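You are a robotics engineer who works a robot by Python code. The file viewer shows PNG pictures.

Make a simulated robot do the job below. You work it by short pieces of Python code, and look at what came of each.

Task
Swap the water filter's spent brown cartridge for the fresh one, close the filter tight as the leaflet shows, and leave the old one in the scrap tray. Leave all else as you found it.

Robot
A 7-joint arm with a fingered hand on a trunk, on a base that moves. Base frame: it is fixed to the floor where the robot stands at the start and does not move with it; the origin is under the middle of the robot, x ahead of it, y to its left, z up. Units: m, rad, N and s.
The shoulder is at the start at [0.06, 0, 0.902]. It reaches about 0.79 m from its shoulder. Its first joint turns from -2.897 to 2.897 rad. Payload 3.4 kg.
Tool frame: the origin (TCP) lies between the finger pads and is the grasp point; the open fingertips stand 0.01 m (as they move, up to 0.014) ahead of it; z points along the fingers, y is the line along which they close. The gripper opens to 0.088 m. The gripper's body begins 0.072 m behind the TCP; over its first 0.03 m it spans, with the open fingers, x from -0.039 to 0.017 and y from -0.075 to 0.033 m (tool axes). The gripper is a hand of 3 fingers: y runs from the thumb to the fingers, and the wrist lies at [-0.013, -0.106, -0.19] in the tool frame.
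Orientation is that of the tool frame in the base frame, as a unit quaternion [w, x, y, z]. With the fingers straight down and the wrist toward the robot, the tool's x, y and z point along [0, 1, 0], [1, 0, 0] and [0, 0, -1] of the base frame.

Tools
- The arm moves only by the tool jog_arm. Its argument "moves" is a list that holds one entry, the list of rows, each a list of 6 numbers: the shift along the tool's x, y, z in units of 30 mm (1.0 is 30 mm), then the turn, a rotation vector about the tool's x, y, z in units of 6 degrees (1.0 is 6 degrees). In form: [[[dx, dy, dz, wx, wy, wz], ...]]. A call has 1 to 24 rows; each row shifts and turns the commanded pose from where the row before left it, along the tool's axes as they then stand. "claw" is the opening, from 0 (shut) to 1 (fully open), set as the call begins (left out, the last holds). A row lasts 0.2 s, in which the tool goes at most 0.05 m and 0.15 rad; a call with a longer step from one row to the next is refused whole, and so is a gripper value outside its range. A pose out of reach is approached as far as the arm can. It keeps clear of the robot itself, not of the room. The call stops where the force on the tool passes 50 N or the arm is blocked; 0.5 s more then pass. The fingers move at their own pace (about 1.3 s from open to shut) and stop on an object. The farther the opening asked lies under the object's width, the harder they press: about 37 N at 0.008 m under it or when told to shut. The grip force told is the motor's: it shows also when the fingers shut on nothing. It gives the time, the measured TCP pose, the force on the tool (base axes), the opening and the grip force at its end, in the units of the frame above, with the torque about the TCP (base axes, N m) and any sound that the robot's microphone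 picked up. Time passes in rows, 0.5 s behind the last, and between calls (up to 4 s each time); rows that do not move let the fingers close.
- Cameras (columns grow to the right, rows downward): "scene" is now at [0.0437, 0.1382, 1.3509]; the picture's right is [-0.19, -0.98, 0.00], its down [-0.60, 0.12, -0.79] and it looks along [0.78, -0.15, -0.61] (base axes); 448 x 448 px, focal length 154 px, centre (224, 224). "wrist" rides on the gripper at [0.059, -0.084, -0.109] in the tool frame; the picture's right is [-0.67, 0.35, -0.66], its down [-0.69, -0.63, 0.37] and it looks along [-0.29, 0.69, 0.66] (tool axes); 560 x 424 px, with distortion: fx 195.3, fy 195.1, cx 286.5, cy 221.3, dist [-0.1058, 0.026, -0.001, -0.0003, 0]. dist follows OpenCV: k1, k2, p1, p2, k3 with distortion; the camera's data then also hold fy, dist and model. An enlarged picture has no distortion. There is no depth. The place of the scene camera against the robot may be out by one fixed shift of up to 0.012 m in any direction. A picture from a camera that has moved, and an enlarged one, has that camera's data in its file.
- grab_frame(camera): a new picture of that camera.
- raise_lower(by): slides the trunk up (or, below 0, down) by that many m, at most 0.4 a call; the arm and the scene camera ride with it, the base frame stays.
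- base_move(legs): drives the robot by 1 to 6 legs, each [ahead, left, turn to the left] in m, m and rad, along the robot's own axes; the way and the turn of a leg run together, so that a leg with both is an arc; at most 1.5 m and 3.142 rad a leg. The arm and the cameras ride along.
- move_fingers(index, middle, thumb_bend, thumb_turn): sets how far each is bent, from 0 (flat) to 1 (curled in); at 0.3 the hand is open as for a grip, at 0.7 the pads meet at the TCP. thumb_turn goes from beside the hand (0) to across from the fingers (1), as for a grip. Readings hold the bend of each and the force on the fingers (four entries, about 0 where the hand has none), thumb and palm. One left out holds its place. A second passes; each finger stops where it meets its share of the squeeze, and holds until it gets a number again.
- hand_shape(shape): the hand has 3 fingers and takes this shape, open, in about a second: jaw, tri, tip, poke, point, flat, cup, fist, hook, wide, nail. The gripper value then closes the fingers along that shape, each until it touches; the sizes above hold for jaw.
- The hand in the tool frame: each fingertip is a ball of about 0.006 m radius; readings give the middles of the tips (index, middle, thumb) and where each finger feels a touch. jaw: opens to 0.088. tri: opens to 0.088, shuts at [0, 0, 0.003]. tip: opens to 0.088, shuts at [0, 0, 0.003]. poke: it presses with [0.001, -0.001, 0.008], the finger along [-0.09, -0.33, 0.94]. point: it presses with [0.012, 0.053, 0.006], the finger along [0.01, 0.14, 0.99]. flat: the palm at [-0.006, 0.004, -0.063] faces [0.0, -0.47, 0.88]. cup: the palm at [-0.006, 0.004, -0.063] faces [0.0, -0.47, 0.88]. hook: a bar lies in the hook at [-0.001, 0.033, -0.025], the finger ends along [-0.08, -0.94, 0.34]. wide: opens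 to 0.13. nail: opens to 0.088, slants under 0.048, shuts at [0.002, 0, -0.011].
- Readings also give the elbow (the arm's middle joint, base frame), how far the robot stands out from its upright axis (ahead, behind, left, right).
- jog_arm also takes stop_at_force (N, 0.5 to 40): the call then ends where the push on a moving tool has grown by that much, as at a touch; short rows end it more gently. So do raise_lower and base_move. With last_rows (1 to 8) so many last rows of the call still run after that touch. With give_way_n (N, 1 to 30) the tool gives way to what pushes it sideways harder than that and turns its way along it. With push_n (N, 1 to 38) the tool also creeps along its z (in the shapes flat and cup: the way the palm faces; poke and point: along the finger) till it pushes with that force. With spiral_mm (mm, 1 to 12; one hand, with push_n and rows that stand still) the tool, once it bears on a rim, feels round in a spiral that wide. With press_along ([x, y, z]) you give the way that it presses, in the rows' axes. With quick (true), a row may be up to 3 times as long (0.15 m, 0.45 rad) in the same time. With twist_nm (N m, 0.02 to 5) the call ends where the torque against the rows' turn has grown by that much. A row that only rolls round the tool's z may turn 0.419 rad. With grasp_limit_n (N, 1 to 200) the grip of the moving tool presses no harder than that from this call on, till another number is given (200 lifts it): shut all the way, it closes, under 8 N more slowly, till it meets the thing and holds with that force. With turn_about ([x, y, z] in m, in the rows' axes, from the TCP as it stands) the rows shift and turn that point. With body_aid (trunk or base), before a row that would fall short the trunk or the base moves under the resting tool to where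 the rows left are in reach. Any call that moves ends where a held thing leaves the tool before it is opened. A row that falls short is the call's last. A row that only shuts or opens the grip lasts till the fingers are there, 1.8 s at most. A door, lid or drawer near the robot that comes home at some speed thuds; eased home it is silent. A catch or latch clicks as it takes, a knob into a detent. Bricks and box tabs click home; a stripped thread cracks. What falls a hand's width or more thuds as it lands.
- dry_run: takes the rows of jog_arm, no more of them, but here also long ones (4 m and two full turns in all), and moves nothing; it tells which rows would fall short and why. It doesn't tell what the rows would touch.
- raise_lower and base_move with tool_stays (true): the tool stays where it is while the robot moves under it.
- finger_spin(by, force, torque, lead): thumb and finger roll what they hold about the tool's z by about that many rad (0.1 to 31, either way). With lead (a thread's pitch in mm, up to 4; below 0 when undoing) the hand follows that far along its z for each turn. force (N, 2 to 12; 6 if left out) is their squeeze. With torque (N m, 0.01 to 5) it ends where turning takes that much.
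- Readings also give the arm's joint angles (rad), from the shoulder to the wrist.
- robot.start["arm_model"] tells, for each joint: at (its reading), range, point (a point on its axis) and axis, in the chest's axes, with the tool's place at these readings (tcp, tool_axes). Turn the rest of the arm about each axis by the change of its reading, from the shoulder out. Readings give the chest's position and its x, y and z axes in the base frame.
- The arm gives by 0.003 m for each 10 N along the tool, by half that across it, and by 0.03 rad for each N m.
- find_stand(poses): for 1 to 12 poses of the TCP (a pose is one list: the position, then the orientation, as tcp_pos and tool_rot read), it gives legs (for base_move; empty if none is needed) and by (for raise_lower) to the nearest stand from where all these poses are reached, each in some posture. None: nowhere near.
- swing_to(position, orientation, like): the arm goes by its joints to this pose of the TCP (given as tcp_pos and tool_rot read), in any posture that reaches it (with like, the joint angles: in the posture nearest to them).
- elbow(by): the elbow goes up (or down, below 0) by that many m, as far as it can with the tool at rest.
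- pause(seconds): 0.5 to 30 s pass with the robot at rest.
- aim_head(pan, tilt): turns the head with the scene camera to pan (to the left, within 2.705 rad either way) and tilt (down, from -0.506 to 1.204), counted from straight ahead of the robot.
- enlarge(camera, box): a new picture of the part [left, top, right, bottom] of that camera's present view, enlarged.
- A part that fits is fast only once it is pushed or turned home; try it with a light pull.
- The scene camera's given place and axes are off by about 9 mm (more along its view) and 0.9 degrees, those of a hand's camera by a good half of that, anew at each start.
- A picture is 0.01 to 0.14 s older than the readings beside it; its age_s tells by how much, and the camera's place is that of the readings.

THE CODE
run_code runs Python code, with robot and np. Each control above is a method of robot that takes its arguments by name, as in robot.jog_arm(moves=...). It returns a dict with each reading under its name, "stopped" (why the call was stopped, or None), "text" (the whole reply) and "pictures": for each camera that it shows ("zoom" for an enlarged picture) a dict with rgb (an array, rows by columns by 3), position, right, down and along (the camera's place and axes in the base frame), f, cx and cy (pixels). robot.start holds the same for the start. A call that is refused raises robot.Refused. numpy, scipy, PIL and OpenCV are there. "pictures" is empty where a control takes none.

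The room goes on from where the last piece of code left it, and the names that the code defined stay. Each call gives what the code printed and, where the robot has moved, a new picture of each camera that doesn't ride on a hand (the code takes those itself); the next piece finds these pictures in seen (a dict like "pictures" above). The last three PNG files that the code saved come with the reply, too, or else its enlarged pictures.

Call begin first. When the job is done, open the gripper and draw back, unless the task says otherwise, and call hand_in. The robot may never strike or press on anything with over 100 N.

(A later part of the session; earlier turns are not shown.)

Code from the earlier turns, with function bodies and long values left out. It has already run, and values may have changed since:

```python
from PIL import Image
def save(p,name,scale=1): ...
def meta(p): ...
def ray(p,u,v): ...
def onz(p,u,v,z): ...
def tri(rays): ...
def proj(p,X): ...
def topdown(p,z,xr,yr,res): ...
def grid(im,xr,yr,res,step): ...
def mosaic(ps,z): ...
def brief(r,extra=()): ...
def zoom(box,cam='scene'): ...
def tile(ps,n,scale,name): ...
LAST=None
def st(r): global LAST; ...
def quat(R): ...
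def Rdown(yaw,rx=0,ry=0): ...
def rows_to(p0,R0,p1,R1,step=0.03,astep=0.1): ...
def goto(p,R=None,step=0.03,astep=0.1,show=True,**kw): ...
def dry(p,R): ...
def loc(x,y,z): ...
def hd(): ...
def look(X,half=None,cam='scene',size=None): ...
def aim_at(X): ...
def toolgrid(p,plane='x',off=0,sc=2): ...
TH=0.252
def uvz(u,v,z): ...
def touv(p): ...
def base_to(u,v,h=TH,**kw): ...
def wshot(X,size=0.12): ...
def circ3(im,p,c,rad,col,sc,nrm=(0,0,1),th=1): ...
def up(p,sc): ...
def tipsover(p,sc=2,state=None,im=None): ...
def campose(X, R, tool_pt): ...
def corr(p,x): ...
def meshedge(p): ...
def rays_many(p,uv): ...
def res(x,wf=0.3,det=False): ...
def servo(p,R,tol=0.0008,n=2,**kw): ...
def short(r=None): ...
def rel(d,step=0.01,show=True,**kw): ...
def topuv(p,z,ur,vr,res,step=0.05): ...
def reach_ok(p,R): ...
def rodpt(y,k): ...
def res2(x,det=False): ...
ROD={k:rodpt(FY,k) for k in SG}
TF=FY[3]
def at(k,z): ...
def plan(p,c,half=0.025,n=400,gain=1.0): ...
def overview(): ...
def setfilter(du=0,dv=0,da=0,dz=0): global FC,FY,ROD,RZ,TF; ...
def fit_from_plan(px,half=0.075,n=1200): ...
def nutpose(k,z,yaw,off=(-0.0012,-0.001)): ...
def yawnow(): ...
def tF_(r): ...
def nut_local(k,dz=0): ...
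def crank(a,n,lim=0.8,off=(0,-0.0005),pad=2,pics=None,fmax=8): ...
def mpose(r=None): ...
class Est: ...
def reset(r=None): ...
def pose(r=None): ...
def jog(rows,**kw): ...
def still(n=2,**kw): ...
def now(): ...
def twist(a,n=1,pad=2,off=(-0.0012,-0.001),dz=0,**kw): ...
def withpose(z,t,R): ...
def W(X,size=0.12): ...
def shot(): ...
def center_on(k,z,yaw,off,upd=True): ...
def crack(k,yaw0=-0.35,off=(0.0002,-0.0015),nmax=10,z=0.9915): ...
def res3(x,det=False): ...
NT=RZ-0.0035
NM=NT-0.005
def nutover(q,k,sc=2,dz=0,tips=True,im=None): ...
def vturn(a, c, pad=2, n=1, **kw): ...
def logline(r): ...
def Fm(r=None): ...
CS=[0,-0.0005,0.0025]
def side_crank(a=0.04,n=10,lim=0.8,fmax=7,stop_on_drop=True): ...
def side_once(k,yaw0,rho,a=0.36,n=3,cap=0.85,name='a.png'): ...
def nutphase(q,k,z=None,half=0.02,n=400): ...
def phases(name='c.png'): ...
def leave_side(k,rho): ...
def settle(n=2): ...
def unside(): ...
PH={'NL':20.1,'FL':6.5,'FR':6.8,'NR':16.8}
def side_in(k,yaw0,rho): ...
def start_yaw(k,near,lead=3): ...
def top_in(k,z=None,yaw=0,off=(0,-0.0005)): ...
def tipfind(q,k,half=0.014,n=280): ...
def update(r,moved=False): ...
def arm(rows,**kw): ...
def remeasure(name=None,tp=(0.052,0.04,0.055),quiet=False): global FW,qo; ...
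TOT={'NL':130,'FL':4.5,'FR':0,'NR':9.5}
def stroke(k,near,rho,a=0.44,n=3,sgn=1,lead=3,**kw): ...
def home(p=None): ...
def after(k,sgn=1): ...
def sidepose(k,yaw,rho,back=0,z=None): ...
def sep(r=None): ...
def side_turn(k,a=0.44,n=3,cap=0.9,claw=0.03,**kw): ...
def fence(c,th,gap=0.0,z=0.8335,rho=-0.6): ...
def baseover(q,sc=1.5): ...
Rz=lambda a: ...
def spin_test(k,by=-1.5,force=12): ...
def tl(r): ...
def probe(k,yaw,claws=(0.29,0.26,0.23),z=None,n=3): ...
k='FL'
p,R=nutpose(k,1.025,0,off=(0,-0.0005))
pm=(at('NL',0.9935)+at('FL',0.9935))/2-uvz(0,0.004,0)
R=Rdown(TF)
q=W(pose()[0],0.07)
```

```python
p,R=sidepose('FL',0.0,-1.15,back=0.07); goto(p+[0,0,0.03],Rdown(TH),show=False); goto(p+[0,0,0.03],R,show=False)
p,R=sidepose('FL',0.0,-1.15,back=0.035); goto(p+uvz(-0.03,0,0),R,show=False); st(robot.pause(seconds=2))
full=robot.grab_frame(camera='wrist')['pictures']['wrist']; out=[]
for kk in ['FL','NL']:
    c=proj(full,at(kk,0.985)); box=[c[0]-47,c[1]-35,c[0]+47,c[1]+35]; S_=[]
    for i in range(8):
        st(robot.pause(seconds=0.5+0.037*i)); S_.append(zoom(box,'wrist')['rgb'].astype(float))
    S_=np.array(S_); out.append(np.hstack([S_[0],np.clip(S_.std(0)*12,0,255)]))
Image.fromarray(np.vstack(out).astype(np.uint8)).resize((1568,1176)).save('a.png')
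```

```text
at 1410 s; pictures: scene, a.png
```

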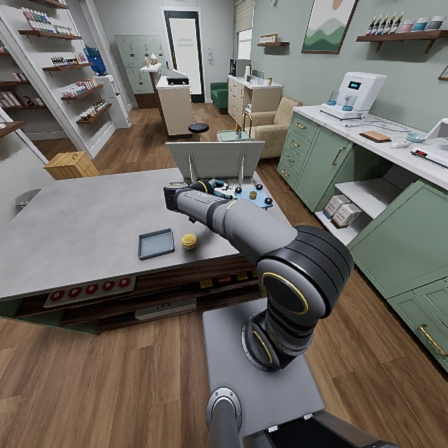

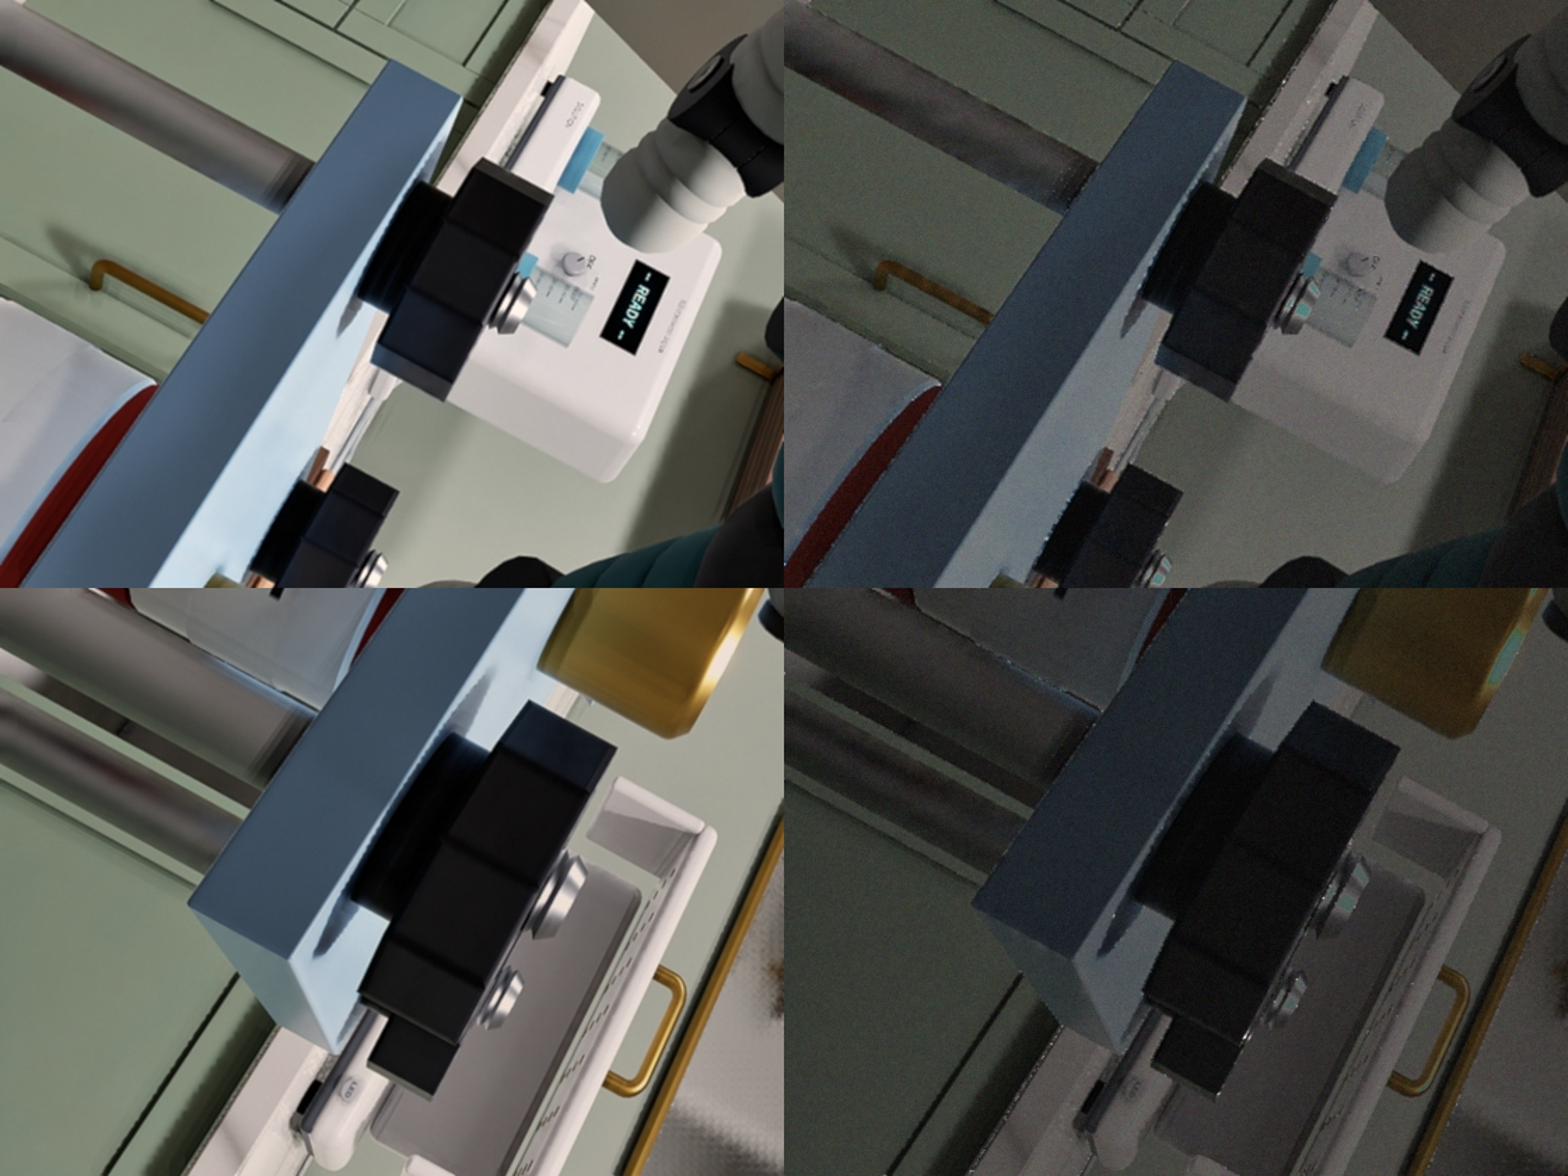

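```python
unside(); home()
k='FL'
p,R=nutpose(k,1.025,0,off=(0,-0.0005)); goto(p,R,show=False); now()
def tl2(r): print('F',touv(Fm(r)).round(1),'inst',touv(np.array(r['ft_force'])).round(1),'grip',r['finger_force'],'gap',r['finger_gap'],[r['finger forces'][i] for i in (0,1,4)],'tips',(np.array(r['fingertips'])[[0,2]]*1000).round(0).tolist(),r['stopped'] or '')
for z in [0.992,0.991]:
    center_on(k,z,0,(0,-0.0005)); print('-- z',z)
    for c in (0.28,0.25,0.22):
        still(4,claw=c,grasp_limit_n=8); tl2(still(2)); tl2(still(2))
        if np.linalg.norm(Fm())>3: break
    still(3,claw=0.45); rel([0,0,0.01],show=False)
q=W(pose()[0],0.07); save(q,'a.png',1)
```

```text
home [0.037, -0.244, 0.091, 1.658, -0.01, 1.079, 0.054] None
  rod in tool [-0.3 -0.3 -7. ] z 0.9921 vs model [-0.1  0.2]
-- z 0.992
F [-0.1 -2.3  3.8] inst [ 0.5 -0.6  1.1] grip 1.4 gap 0.0242 [0.0, 0.0, 0.0] tips [[0.0, 18.0, 2.0], [2.0, -19.0, 3.0]] 
F [-0.2 -1.1  2.5] inst [-0.2 -1.5  1.9] grip 1.0 gap 0.0245 [0.1, 0.0, 0.1] tips [[0.0, 18.0, 2.0], [2.0, -19.0, 3.0]] 
F [ 0.5 -1.7  3.9] inst [ 0.  -0.6  2.6] grip 1.4 gap 0.0209 [0.0, 0.0, 0.0] tips [[-1.0, 17.0, 4.0], [-0.0, -18.0, 3.0]] 
F [ 0.5 -1.6  3.4] inst [ 1.  -0.5  1.5] grip 1.0 gap 0.0215 [0.0, 0.0, 0.0] tips [[-1.0, 17.0, 4.0], [-0.0, -18.0, 3.0]] 
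  rod in tool [ 0.3 -1.8 -7.9] z 0.9913 vs model [-1.1  0.5]
  rod in tool [ 0.7 -1.2 -8. ] z 0.9912 vs model [-1.3  1.2]
  rod in tool [ 0.2 -0.2 -8.1] z 0.9910 vs model [-0.9  1. ]
-- z 0.991
F [ 1.  -1.3  2.2] inst [ 1.  -1.2  2.4] grip 1.2 gap 0.0237 [0.0, 0.1, 0.0] tips [[-1.0, 17.0, 4.0], [0.0, -18.0, 4.0]] 
F [ 0.6 -0.9  1.4] inst [ 0.1 -2.1  2.3] grip 0.5 gap 0.0238 [0.1, 0.0, 0.1] tips [[-1.0, 17.0, 4.0], [0.0, -18.0, 4.0]] 
F [ 0.7 -2.2  3.7] inst [ 1.2 -1.1  3.2] grip 0.7 gap 0.0225 [0.2, 0.0, 0.2] tips [[0.0, 18.0, 2.0], [1.0, -18.0, 2.0]] 
F [ 0.7 -2.5  4.1] inst [ 1.2 -2.6  2.3] grip 2.4 gap 0.019 [2.9, 0.0, 2.7] tips [[0.0, 16.0, 3.0], [1.0, -14.0, 1.0]]
at 1445 s; pictures: scene, a.png
```

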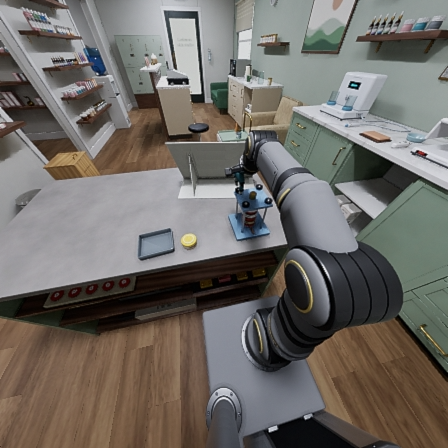

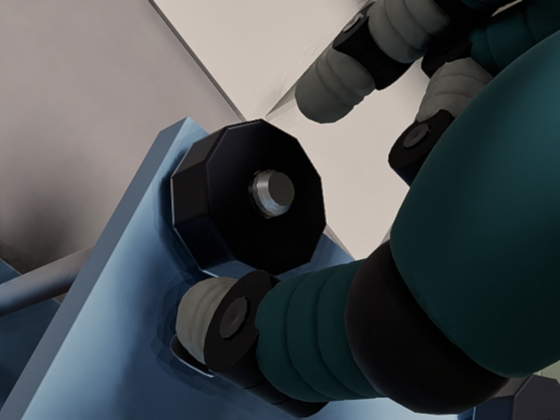

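```python
def trial(k,off,claw,lim,z=0.9925,yaw=0,rows=5,open_=0.45):
    rel([0,0,0.004],show=False); p,R=nutpose(k,z,yaw,off=off); goto(p,R,show=False); now()
    print('--',k,'off',off,'claw',claw,'lim',lim)
    tl2(still(rows,claw=claw,grasp_limit_n=lim)); tl2(still(2))
    still(3,claw=open_)
setfilter(-0.0005,0.0005)
trial('FL',(0,0.002),0.24,8)
trial('FL',(0,-0.003),0.24,8)
trial('FL',(0.0015,-0.0005),0.24,8)
trial('FL',(-0.0015,-0.0005),0.24,8)
trial('FL',(0,-0.0005),0.2,15)
trial('NL',(0,-0.0005),0.24,8) if False else None
```

```text
filter [ 0.6764 -0.1729  0.9991] 0.26487852969129017
-- FL off (0, 0.002) claw 0.24 lim 8
F [ 1.4 -2.3  2.7] inst [ 1.2 -2.7  6.8] grip 1.3 gap 0.0206 [2.2, 0.1, 0.2] tips [[1.0, 17.0, 4.0], [2.0, -16.0, 2.0]] 
F [ 1.7 -2.4  3.8] inst [ 2.6 -0.5  1.4] grip 2.0 gap 0.0209 [0.0, 0.1, 0.1] tips [[1.0, 17.0, 3.0], [1.0, -13.0, 2.0]] 
-- FL off (0, -0.003) claw 0.24 lim 8
F [-0.5 -0.9  2.4] inst [ 0.4 -2.3  6. ] grip 0.8 gap 0.0188 [0.1, 0.1, 0.0] tips [[1.0, 15.0, 4.0], [1.0, -18.0, 3.0]] 
F [ 0.4 -0.7  4.6] inst [ 0.2 -2.2  7.5] grip 0.7 gap 0.0198 [0.2, 0.0, 1.4] tips [[0.0, 16.0, 3.0], [1.0, -18.0, 3.0]] 
-- FL off (0.0015, -0.0005) claw 0.24 lim 8
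F [ 0.8 -0.6  3.3] inst [0.8 0.4 5.3] grip 1.0 gap 0.0191 [0.2, 0.0, 0.1] tips [[0.0, 16.0, 4.0], [1.0, -17.0, 4.0]] 
F [ 0.8 -0.2  4.8] inst [ 0.5 -0.9  3.3] grip 0.4 gap 0.0191 [0.1, 0.0, 0.0] tips [[1.0, 18.0, 4.0], [2.0, -18.0, 2.0]] 
-- FL off (-0.0015, -0.0005) claw 0.24 lim 8
F [ 1.  -2.4  3.1] inst [ 1.1 -5.7  8.7] grip 1.4 gap 0.0199 [0.6, 0.0, 0.1] tips [[-0.0, 15.0, 4.0], [1.0, -18.0, 2.0]] 
F [ 1.4 -3.8  5.2] inst [ 1.9 -3.9  6.8] grip 1.4 gap 0.0184 [0.0, 0.1, 0.1] tips [[-1.0, 15.0, 2.0], [1.0, -16.0, 2.0]] 
-- FL off (0, -0.0005) claw 0.2 lim 15
F [ 0.  -1.7  2.6] inst [ 0.  -2.3  6.8] grip 0.8 gap 0.018 [1.9, 0.1, 0.8] tips [[-0.0, 15.0, 4.0], [1.0, -16.0, 2.0]] 
F [ 0.3 -2.6  5.9] inst [ 0.8 -2.2  4.6] grip 1.5 gap 0.0154 [0.1, 0.0, 0.0] tips [[-0.0, 15.0, 4.0], [0.0, -17.0, 3.0]]
at 1480 s; pictures: scene
```

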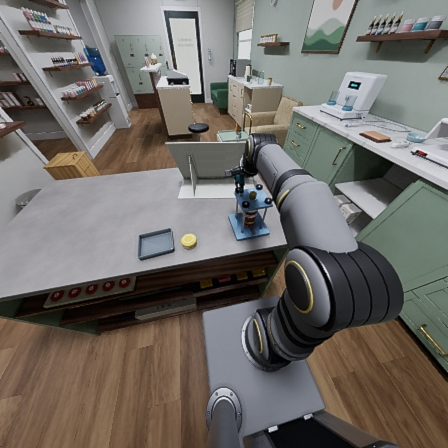

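```python
def steady(r=None,m=3.0):
    r=r or LAST; return r['finger forces'][0]>m and r['finger forces'][4]>m
def side_turn(k,a=0.4,n=2,cap=0.9,claw=0.03,lim=200,**kw):
    done=False
    for tr in range(4):
        still(2,claw=0.38)
        still(4,claw=0.2,grasp_limit_n=10); logline(still(2)); f=tF_(LAST)
        if np.linalg.norm(f)<2.2 and steady():
            logline(still(7,claw=claw,grasp_limit_n=lim)); f=tF_(LAST)
            if abs(f[2])<2.5 and np.linalg.norm(f)<4.5 and steady(m=15):
                r=vturn(a,CS,pad=0,n=n,twist_nm=cap,**kw); logline(r); done=True; break
        still(5,claw=0.5)
        d=np.array([0,np.clip(f[1]*0.0002,-0.0006,0.0006),-np.clip(f[2]*0.00015,-0.0006,0.0006)]); print('  retry, tool force',f.round(1),'shift',d*1000)
        Rm=pose()[1]; rel(Rm.apply([0,0,-0.004]),show=False); rel(Rm.apply(d+[0,0,0.004]),show=False); now()
    q1=W(at(k,NM),0.07)
    still(5,claw=0.5); now()
    q2=W(at(k,NM),0.07)
    return q1,q2
rel([0,0,0.06],show=False); still(2,claw=0.5); remeasure()
k='NR'; y0=start_yaw(k,-5); print(np.degrees(y0))
q0=side_in(k,y0,1.1); print(LAST['joint angles'])
Image.fromarray(nutover(q0,k,2)).save('a.png'); save(look(ROD[k],size=0.15),'b.png',2)
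```

```text
FILTER MOVED
resid mm 0.17 shift [0.0005 0.0003] 0.014 filter [ 0.6769 -0.1726  0.9991] 0.2790942749593417
from start [-0.0009  0.0022] 1.8
2.952387604137268
t1500 uvz [ 0.6367 -0.2179  0.9918] rot [ 0.028  1.1   -0.046] F [0.4, -0.6, 0.2] M [0.02, -0.01, -0.01] gap 0.0427 grip 0.1 ff [0.0, 0.1, 0.0, 0.0, 0.0, 0.1]
   >> mean force: [-0.1, -0.16, 0.03]
[0.442, 0.201, -0.431, 1.772, 1.227, 1.649, -0.744]
at 1500 s; pictures: scene, a.png, b.png
```

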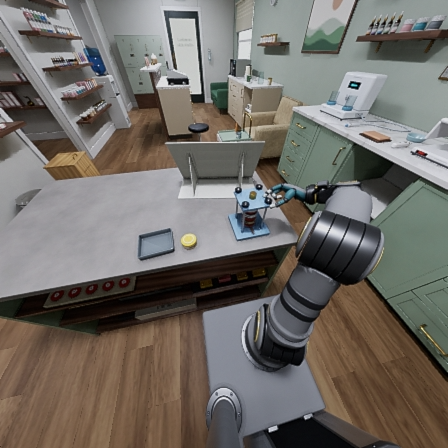

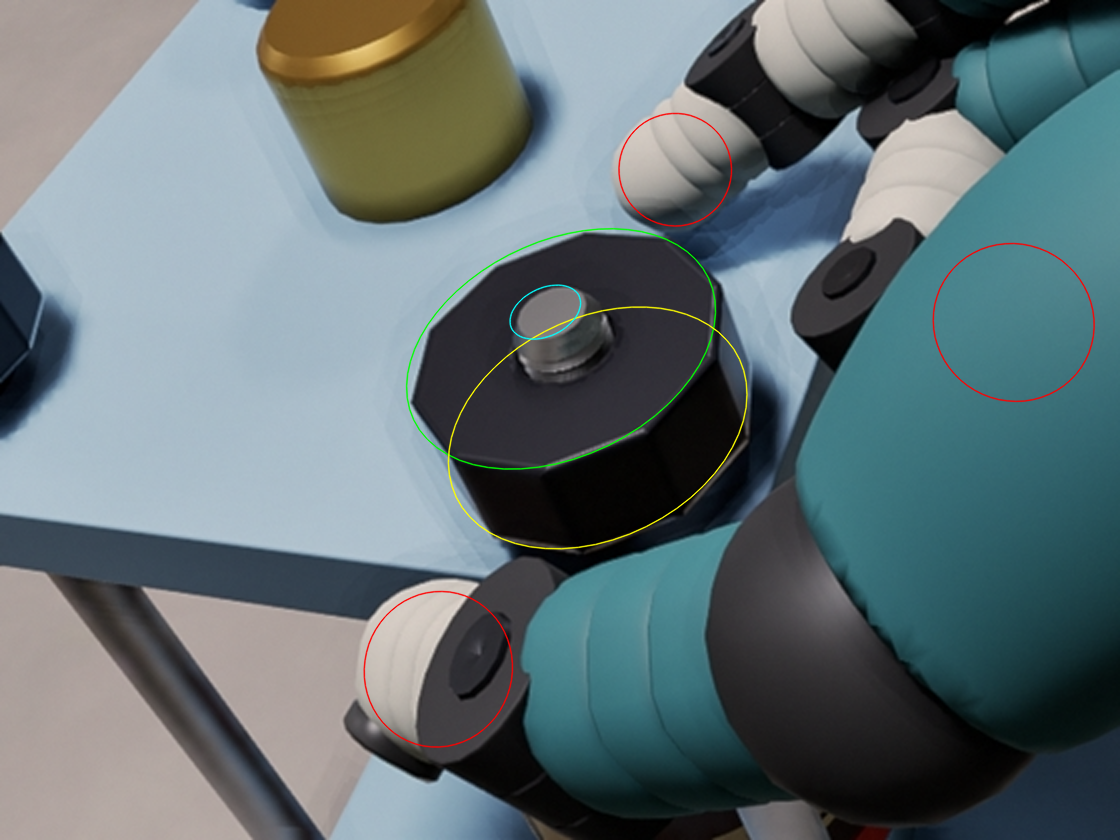

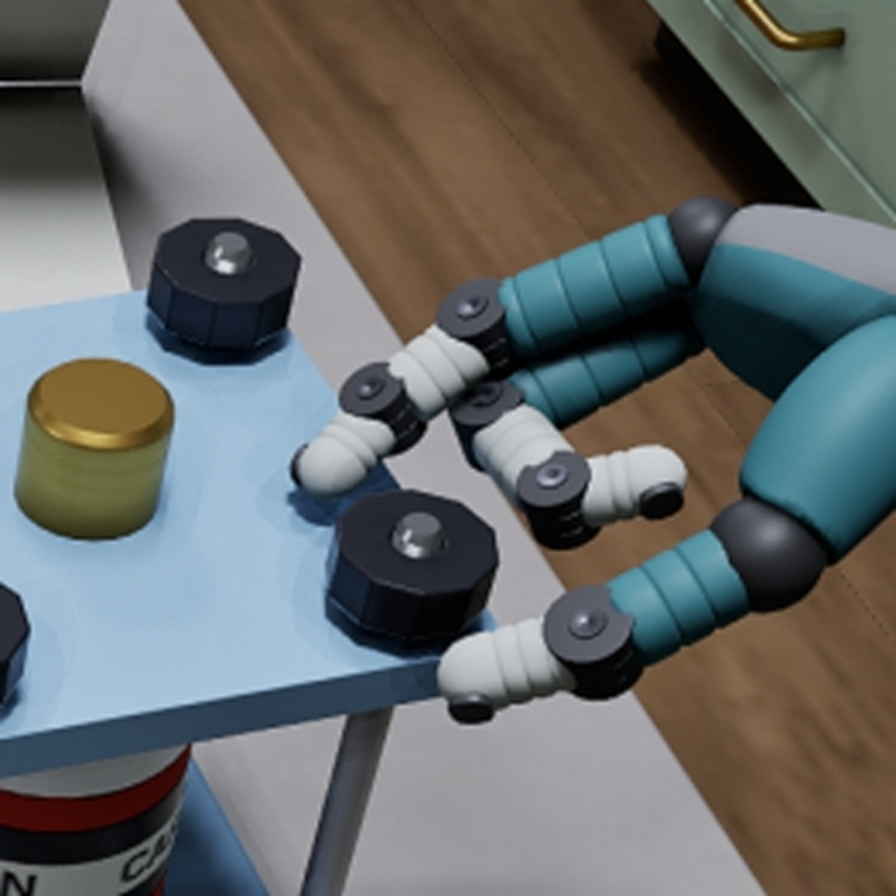

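```python
def phase_here(k,q,sgn=1):
    o=nutphase(q,k); ph=(o[0]-np.degrees(TF-TH))%36; d=(sgn*(ph-PH[k])+4)%36-4; PH[k]=ph; TOT[k]+=sgn*d
    print('==',k,'turned',round(d,1),'total',round(TOT[k],1),'centre off',(touv(o[2]-at(k,NT))*1000).round(1)[:2]); return o[3]
i0=phase_here(k,q0)
q1,q2=side_turn(k,a=0.4,n=2,cap=0.8,quick=True)
i1=phase_here(k,q2)
Image.fromarray(np.hstack([nutover(q,k,1.1) for q in (q0,q1,q2)])).save('a.png'); tile([{'rgb':i0},{'rgb':i1}],2,1,'b.png')
```

```text
== NR turned -0.7 total 8.8 centre off [-0.2 -0.3]
M [-0.07, 0.04, -0.08] F [ 2.1 -6.   1.7] grip 1.7 gap 0.017 [0.0, 0.0, 0.0] tips [[-0.0, 14.0, 4.0], [0.0, -18.0, 4.0]]  
  retry, tool force [-1.2  1.8 -6.2] shift [0.     0.3599 0.6   ]
M [-0.06, 0.0, 0.01] F [ 2.1 -5.6  2.5] grip 10.0 gap 0.021 [6.4, 0.0, 5.5] tips [[1.0, 13.0, 3.0], [1.0, -16.0, 2.0]]  
  retry, tool force [-0.4  1.8 -6.2] shift [0.    0.362 0.6  ]
M [0.04, -0.03, -0.03] F [-1.5 -5.9  4.8] grip 10.0 gap 0.0199 [5.8, 0.0, 7.1] tips [[0.0, 14.0, 2.0], [1.0, -15.0, 2.0]]  
  retry, tool force [ 1.7 -1.8 -7.3] shift [ 0.     -0.3631  0.6   ]
M [-0.06, -0.02, -0.03] F [-0.9 -6.3  3.6] grip 10.2 gap 0.0223 [5.3, 0.1, 5.9] tips [[1.0, 14.0, 2.0], [2.0, -15.0, 2.0]]  
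  retry, tool force [ 0.3 -1.2 -7.2] shift [ 0.     -0.2449  0.6   ]
== NR turned -0.0 total 8.8 centre off [-0.2  0.3]
at 1532 s; pictures: scene, a.png, b.png
```

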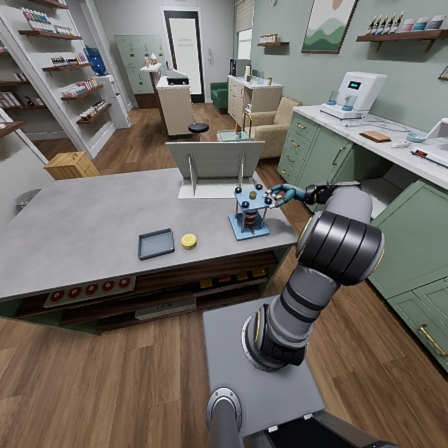

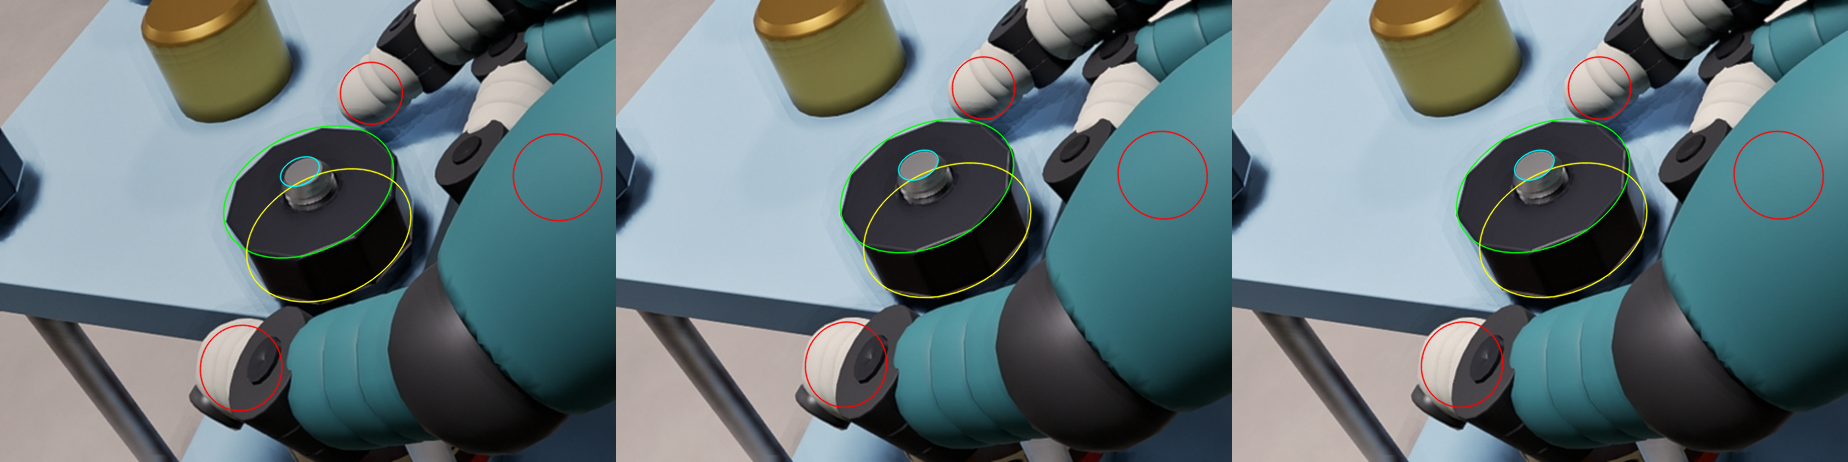

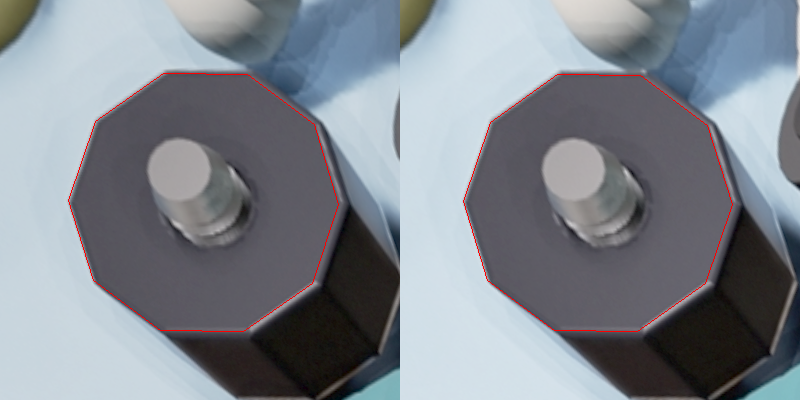

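```python
def repos(k,yaw,rho,deep=0,dy=0):
    p,R=sidepose(k,yaw,rho,back=0.004-deep); goto(p+R.apply([0,dy,0]),R,step=0.005,astep=0.06,show=False)
    p,R=sidepose(k,yaw,rho,back=-deep); goto(p+R.apply([0,dy,0]),R,step=0.005,show=False); now()
def tl3(r): print('Ft',tF_(r).round(1),'Mz',r['moment'][2],'grip',r['finger_force'],'gap',r['finger_gap'],[r['finger forces'][i] for i in (0,1,4)],'tips',(np.array(r['fingertips'])[[0,2]]*1000).round(0).tolist(),r['stopped'] or '')
for claw,lim,op in [(0.0,12,0.5),(0.0,20,0.5),(0.0,12,0.7)]:
    still(2,claw=op); repos(k,y0,1.1); print('--',claw,lim,op)
    tl3(still(3,claw=claw,grasp_limit_n=lim)); tl3(still(2))
    still(4,claw=0.5)
```

```text
-- 0.0 12 0.5
Ft [-0.   0.7 -3.3] Mz 0.0 grip 12.0 gap 0.011 [12.0, 0.0, 10.8] tips [[0.0, 12.0, 3.0], [0.0, -16.0, 3.0]] 
Ft [-0.6  2.6 -6.8] Mz -0.02 grip 11.3 gap 0.0101 [0.0, 0.1, 0.1] tips [[0.0, 13.0, 4.0], [1.0, -16.0, 4.0]] 
-- 0.0 20 0.5
Ft [-0.6  0.9 -3.2] Mz -0.01 grip 19.4 gap 0.0093 [0.0, 0.1, 0.0] tips [[1.0, 12.0, 4.0], [1.0, -15.0, 2.0]] 
Ft [-0.7  1.2 -6.5] Mz -0.01 grip 20.2 gap 0.0083 [0.1, 0.0, 0.1] tips [[1.0, 12.0, 4.0], [1.0, -15.0, 2.0]] 
-- 0.0 12 0.7
Ft [ 0.1  1.7 -3. ] Mz -0.02 grip 12.3 gap 0.0099 [13.9, 0.0, 9.7] tips [[1.0, 11.0, 6.0], [0.0, -16.0, 2.0]] 
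Ft [ 0.8  4.1 -6. ] Mz -0.08 grip 12.6 gap 0.0095 [0.0, 0.0, 0.0] tips [[1.0, 11.0, 6.0], [0.0, -16.0, 2.0]]
at 1556 s; pictures: scene
```

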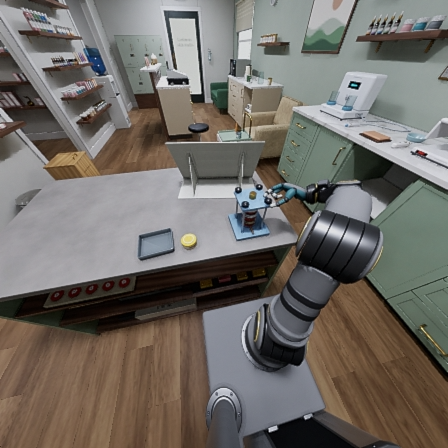

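```python
repos(k,y0,1.1)
qa=W(at(k,NM),0.07); sa=look(ROD[k],size=0.15)
tl3(still(3,claw=0.0,grasp_limit_n=10)); r=still(2); tl3(r); print(r['text'])
qb=W(at(k,NM),0.07); sb=look(ROD[k],size=0.15)
for i in range(6): r=now(); print(r['finger forces'],r.get('touch'),r['ft_force'],r['moment'],r['bend'])
still(4,claw=0.5)
tile([qa,qb],2,1.5,'a.png'); tile([sa,sb],2,1.8,'b.png')
```

```text
Ft [-0.2  0.9 -2.7] Mz -0.06 grip 10.3 gap 0.012 [9.0, 0.0, 8.8] tips [[1.0, 13.0, 4.0], [0.0, -16.0, 2.0]] 
Ft [-0.2  2.1 -6. ] Mz 0.03 grip 10.1 gap 0.012 [0.1, 0.0, 0.0] tips [[1.0, 13.0, 4.0], [0.0, -16.0, 2.0]] 
time_s: 1560.5
tcp_pos: [0.6717, -0.0556, 0.9925]
tool_rot: [-0.422, 0.507, 0.684, 0.31]
ft_force: [2.8, -1.8, 1.6]
mean force: [3.66, -4.54, 2.5]
moment: [-0.03, 0.01, 0.03]
finger_gap: 0.012
finger_force: 10.1
shape: tip
bend: [0.63, 0.98, 0.62, 1.0]
finger forces: [0.1, 0.0, 0.1, 0.0, 0.0, 0.0]
fingertips: [[0.0007, 0.0128, 0.0036], [-0.0075, 0.0, -0.0454], [0.0002, -0.0159, 0.0025]]
joint angles: [0.449, 0.206, -0.429, 1.759, 1.223, 1.655, -0.735]
elbow: [0.3806, -0.0678, 1.1496]
joints allow a turn about the tool's z of: [1.745, -1.92]
trunk travel left (down, up): [-0.374, 0.216]
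robot x, y, heading: [0.2453, -0.0563, 0.248]
stands out: [0.454, 0.277, 0.278, 0.335]
chest position: [0.244, -0.0561, 0.9005]
chest axes: [[0.9693, 0.2458, 0.0003], [-0.2458, 0.9693, 0.0005], [-0.0001, -0.0006, 1.0]]
head pan, tilt: [-0.201, 0.85]
[9.1, 0.0, 0.0, 0.0, 8.7, 0.0] [[0.0011, 0.012, 0.0043], None, [0.0004, -0.0146, 0.003]] [4.3, -5.9, 0.7] [-0.05, 0.03, -0.1] [0.62, 0.99, 0.62, 1.0]
[0.0, 0.1, 0.0, 0.0, 0.0, 0.0] None [4.0, -6.8, 1.8] [-0.05, -0.04, -0.08] [0.62, 1.0, 0.62, 1.0]
[9.1, 0.0, 0.1, 0.0, 8.7, 0.0] [[0.001, 0.0131, 0.0041], None, [0.0004, -0.015, 0.0036]] [4.8, -9.4, 3.7] [-0.1, -0.04, -0.18] [0.62, 1.0, 0.62, 1.0]
[0.0, 0.0, 0.0, 0.0, 0.0, 0.0] None [1.4, -2.9, 1.0] [0.0, 0.05, 0.05] [0.62, 1.0, 0.63, 1.0]
[9.1, 0.1, 0.1, 0.0, 8.7, 0.1] [[0.0011, 0.012, 0.0033], None, [-0.0002, -0.015, 0.0031]] [2.8, -5.8, 2.3] [-0.08, 0.02, -0.08] [0.62, 1.0, 0.62, 1.0]
[11.3, 0.0, 0.1, 0.1, 11.2, 0.1] [[-0.0001, 0.0132, 0.0043], None, [0.0, -0.0141, 0.0023]] [0.4, 0.1, -0.7] [0.02, 0.0, 0.02] [0.63, 1.0, 0.63, 1.0]
at 1566 s; pictures: scene, a.png, b.png
```

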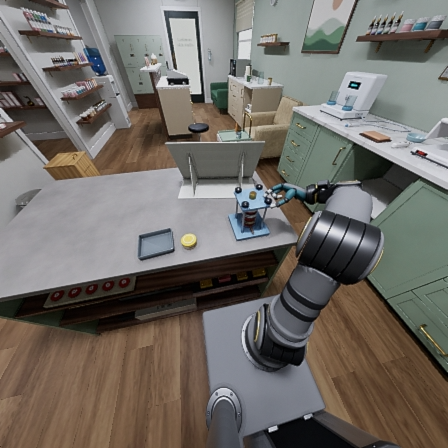

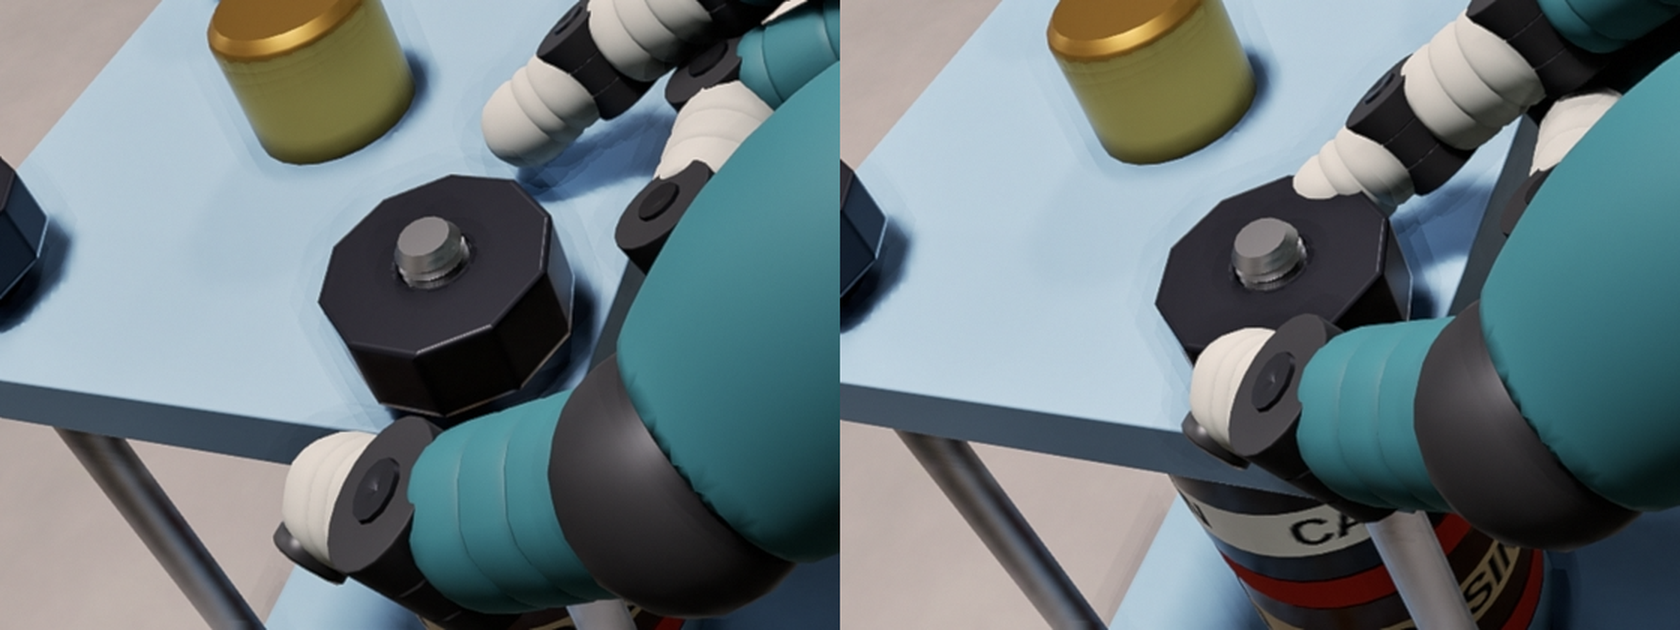

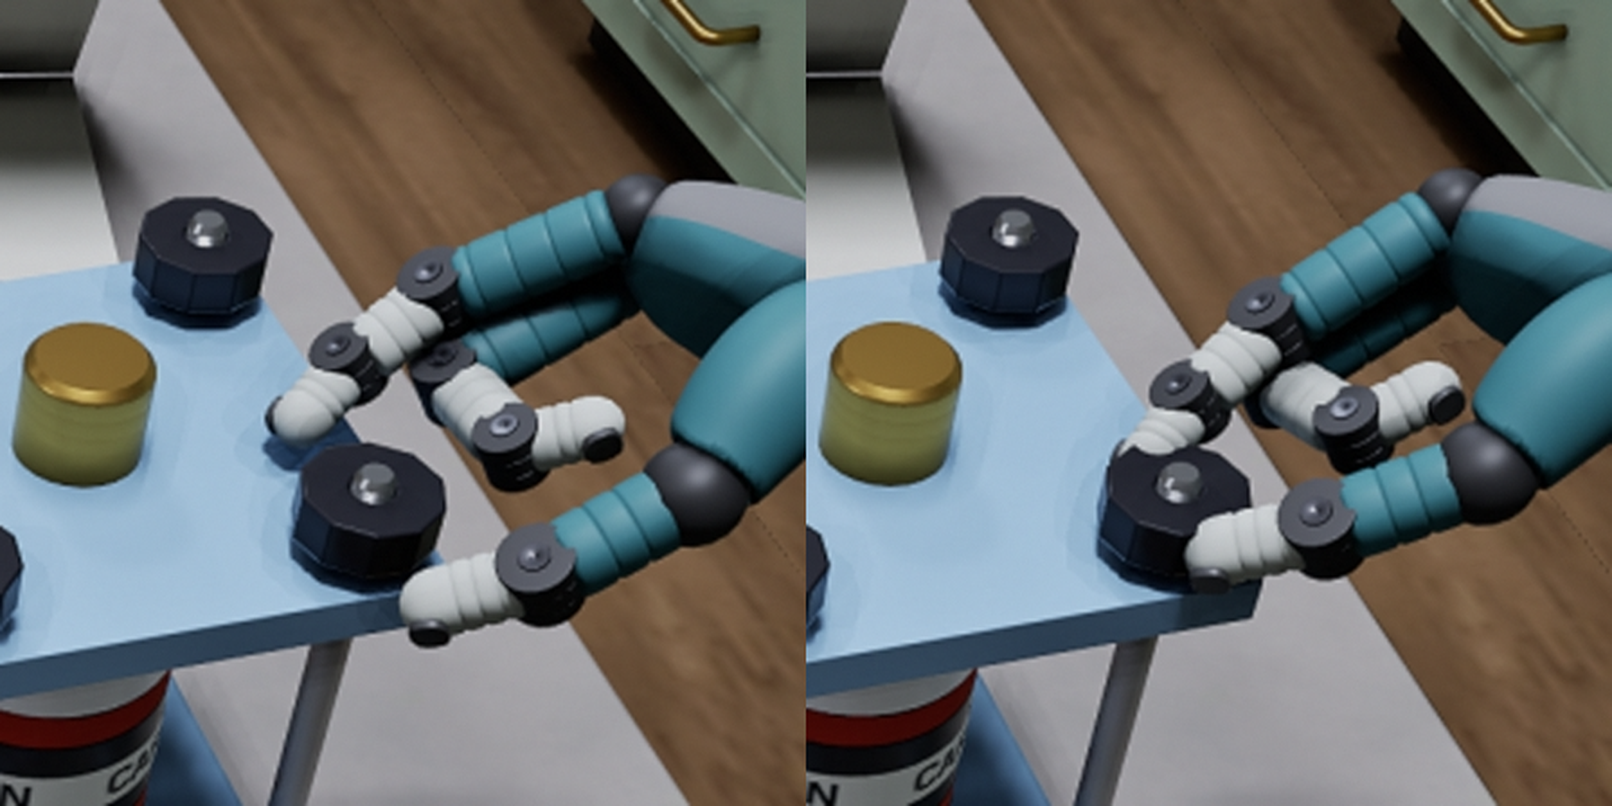

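```python
import inspect, time
now()
q=W(at('NR',NM),0.07)
Image.fromarray(nutover(q,'NR',1.5)).save('a.png')
save(robot.grab_frame(camera='wrist')['pictures']['wrist'],'b.png',1.5)
save(look(at('K',0.93),size=0.4),'c.png',1.5)
print(CS, PH, TOT, np.degrees(y0), TF)
t,R=pose(); print('nut in tool',(R.inv().apply(at('NR',NM)-t)*1000).round(1))
```

```text
[0, -0.0005, 0.0025] {'NL': 28.6, 'FL': np.float64(1.4014577404568704), 'FR': 7.0, 'NR': np.float64(15.70267394366017)} {'NL': 130, 'FL': 33.5, 'FR': 0, 'NR': np.float64(8.80267394366017)} 2.952387604137268 0.2790942749593417
nut in tool [-0.  -0.8  2.4]
at 1566 s; pictures: scene, a.png, b.png, c.png
```

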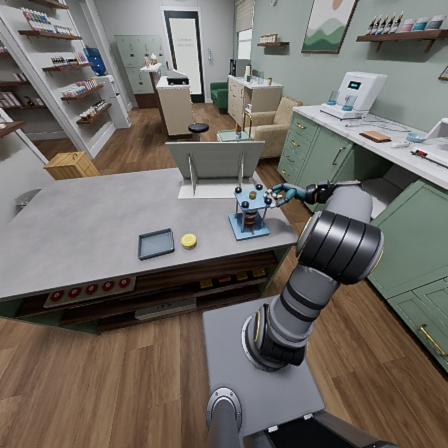

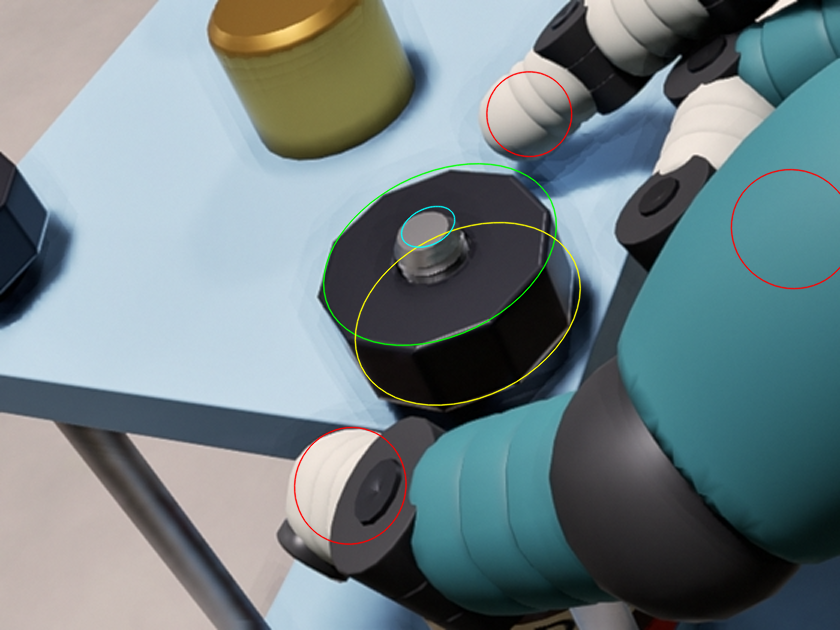

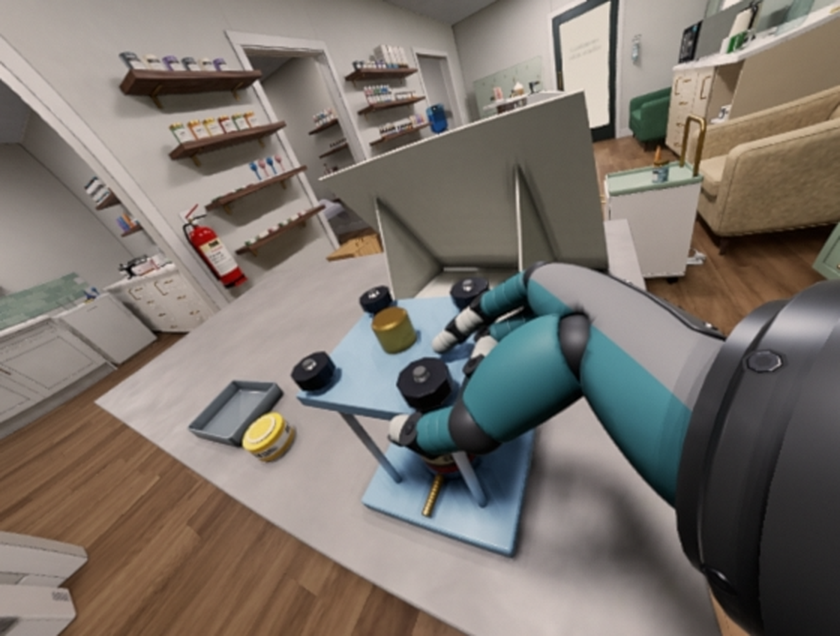

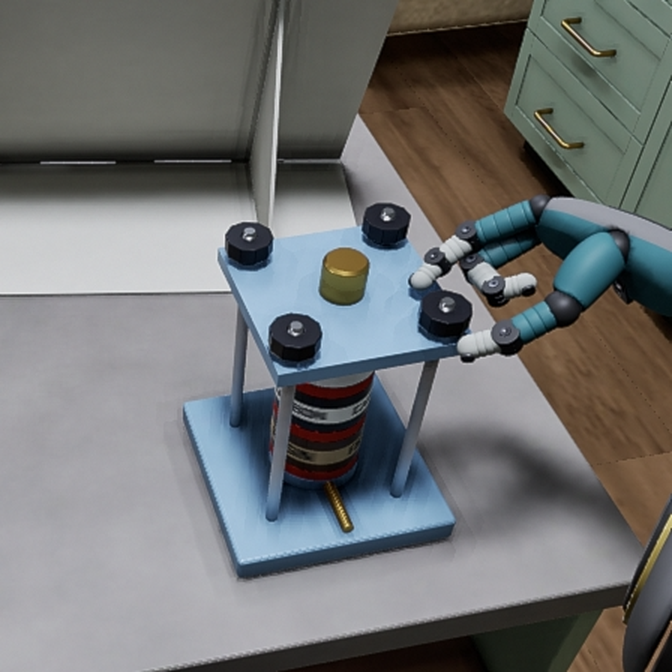

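```python
def wait_steady(m,n=8,need=2,**kw):
    c=0
    for i in range(n):
        r=still(4,**kw); tl3(r); f=tF_(r)
        c=c+1 if (steady(m=m) and abs(f[2])<2.2 and np.linalg.norm(f)<3.5) else 0
        if c>=need: return True
        if np.linalg.norm(f)>9 or sep()<0.024: return False
    return False
k='NR'
still(2,claw=0.38)
still(4,claw=0.2,grasp_limit_n=10)
ok=wait_steady(3); print(ok)
q0=W(at(k,NM),0.07)
if ok:
    still(5,claw=0.03,grasp_limit_n=200); ok=wait_steady(15,n=4); print(ok)
    if ok:
        r=vturn(0.4,CS,pad=0,n=3,twist_nm=0.9); tl3(r); short(r)
q1=W(at(k,NM),0.07)
still(5,claw=0.5); now()
q2=W(at(k,NM),0.07)
Image.fromarray(np.hstack([nutover(q,k,1.1) for q in (q0,q1,q2)])).save('a.png')
```

```text
Ft [ 0.1  2.3 -4.1] Mz -0.01 grip 9.8 gap 0.0205 [0.0, 0.1, 0.0] tips [[-0.0, 13.0, 3.0], [1.0, -16.0, 1.0]] 
Ft [ 0.2  1.5 -3. ] Mz -0.04 grip 5.0 gap 0.0183 [4.4, 0.0, 3.5] tips [[-0.0, 13.0, 3.0], [-1.0, -16.0, 2.0]] 
Ft [-0.   0.9 -1.2] Mz -0.02 grip 2.2 gap 0.0178 [3.2, 0.0, 2.4] tips [[-0.0, 13.0, 3.0], [-1.0, -16.0, 2.0]] 
Ft [-0.1  1.1 -0.9] Mz -0.03 grip 7.3 gap 0.0189 [4.2, 0.1, 3.0] tips [[-0.0, 13.0, 3.0], [-1.0, -16.0, 2.0]] 
Ft [-0.   1.2 -1. ] Mz 0.0 grip 1.1 gap 0.0153 [1.7, 0.0, 0.7] tips [[0.0, 14.0, 4.0], [0.0, -17.0, 3.0]] 
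Ft [ 0.3  1.  -1.3] Mz 0.02 grip 0.8 gap 0.0169 [1.8, 0.0, 0.6] tips [[0.0, 14.0, 4.0], [0.0, -17.0, 2.0]] 
Ft [ 0.3  1.  -1.2] Mz -0.01 grip 0.4 gap 0.0169 [1.6, 0.1, 0.6] tips [[0.0, 14.0, 4.0], [0.0, -17.0, 2.0]] 
Ft [ 0.3  1.  -0.6] Mz -0.01 grip 0.4 gap 0.0169 [1.7, 0.0, 0.7] tips [[0.0, 14.0, 4.0], [0.0, -17.0, 2.0]] 
False
at 1582 s; pictures: scene, a.png
```

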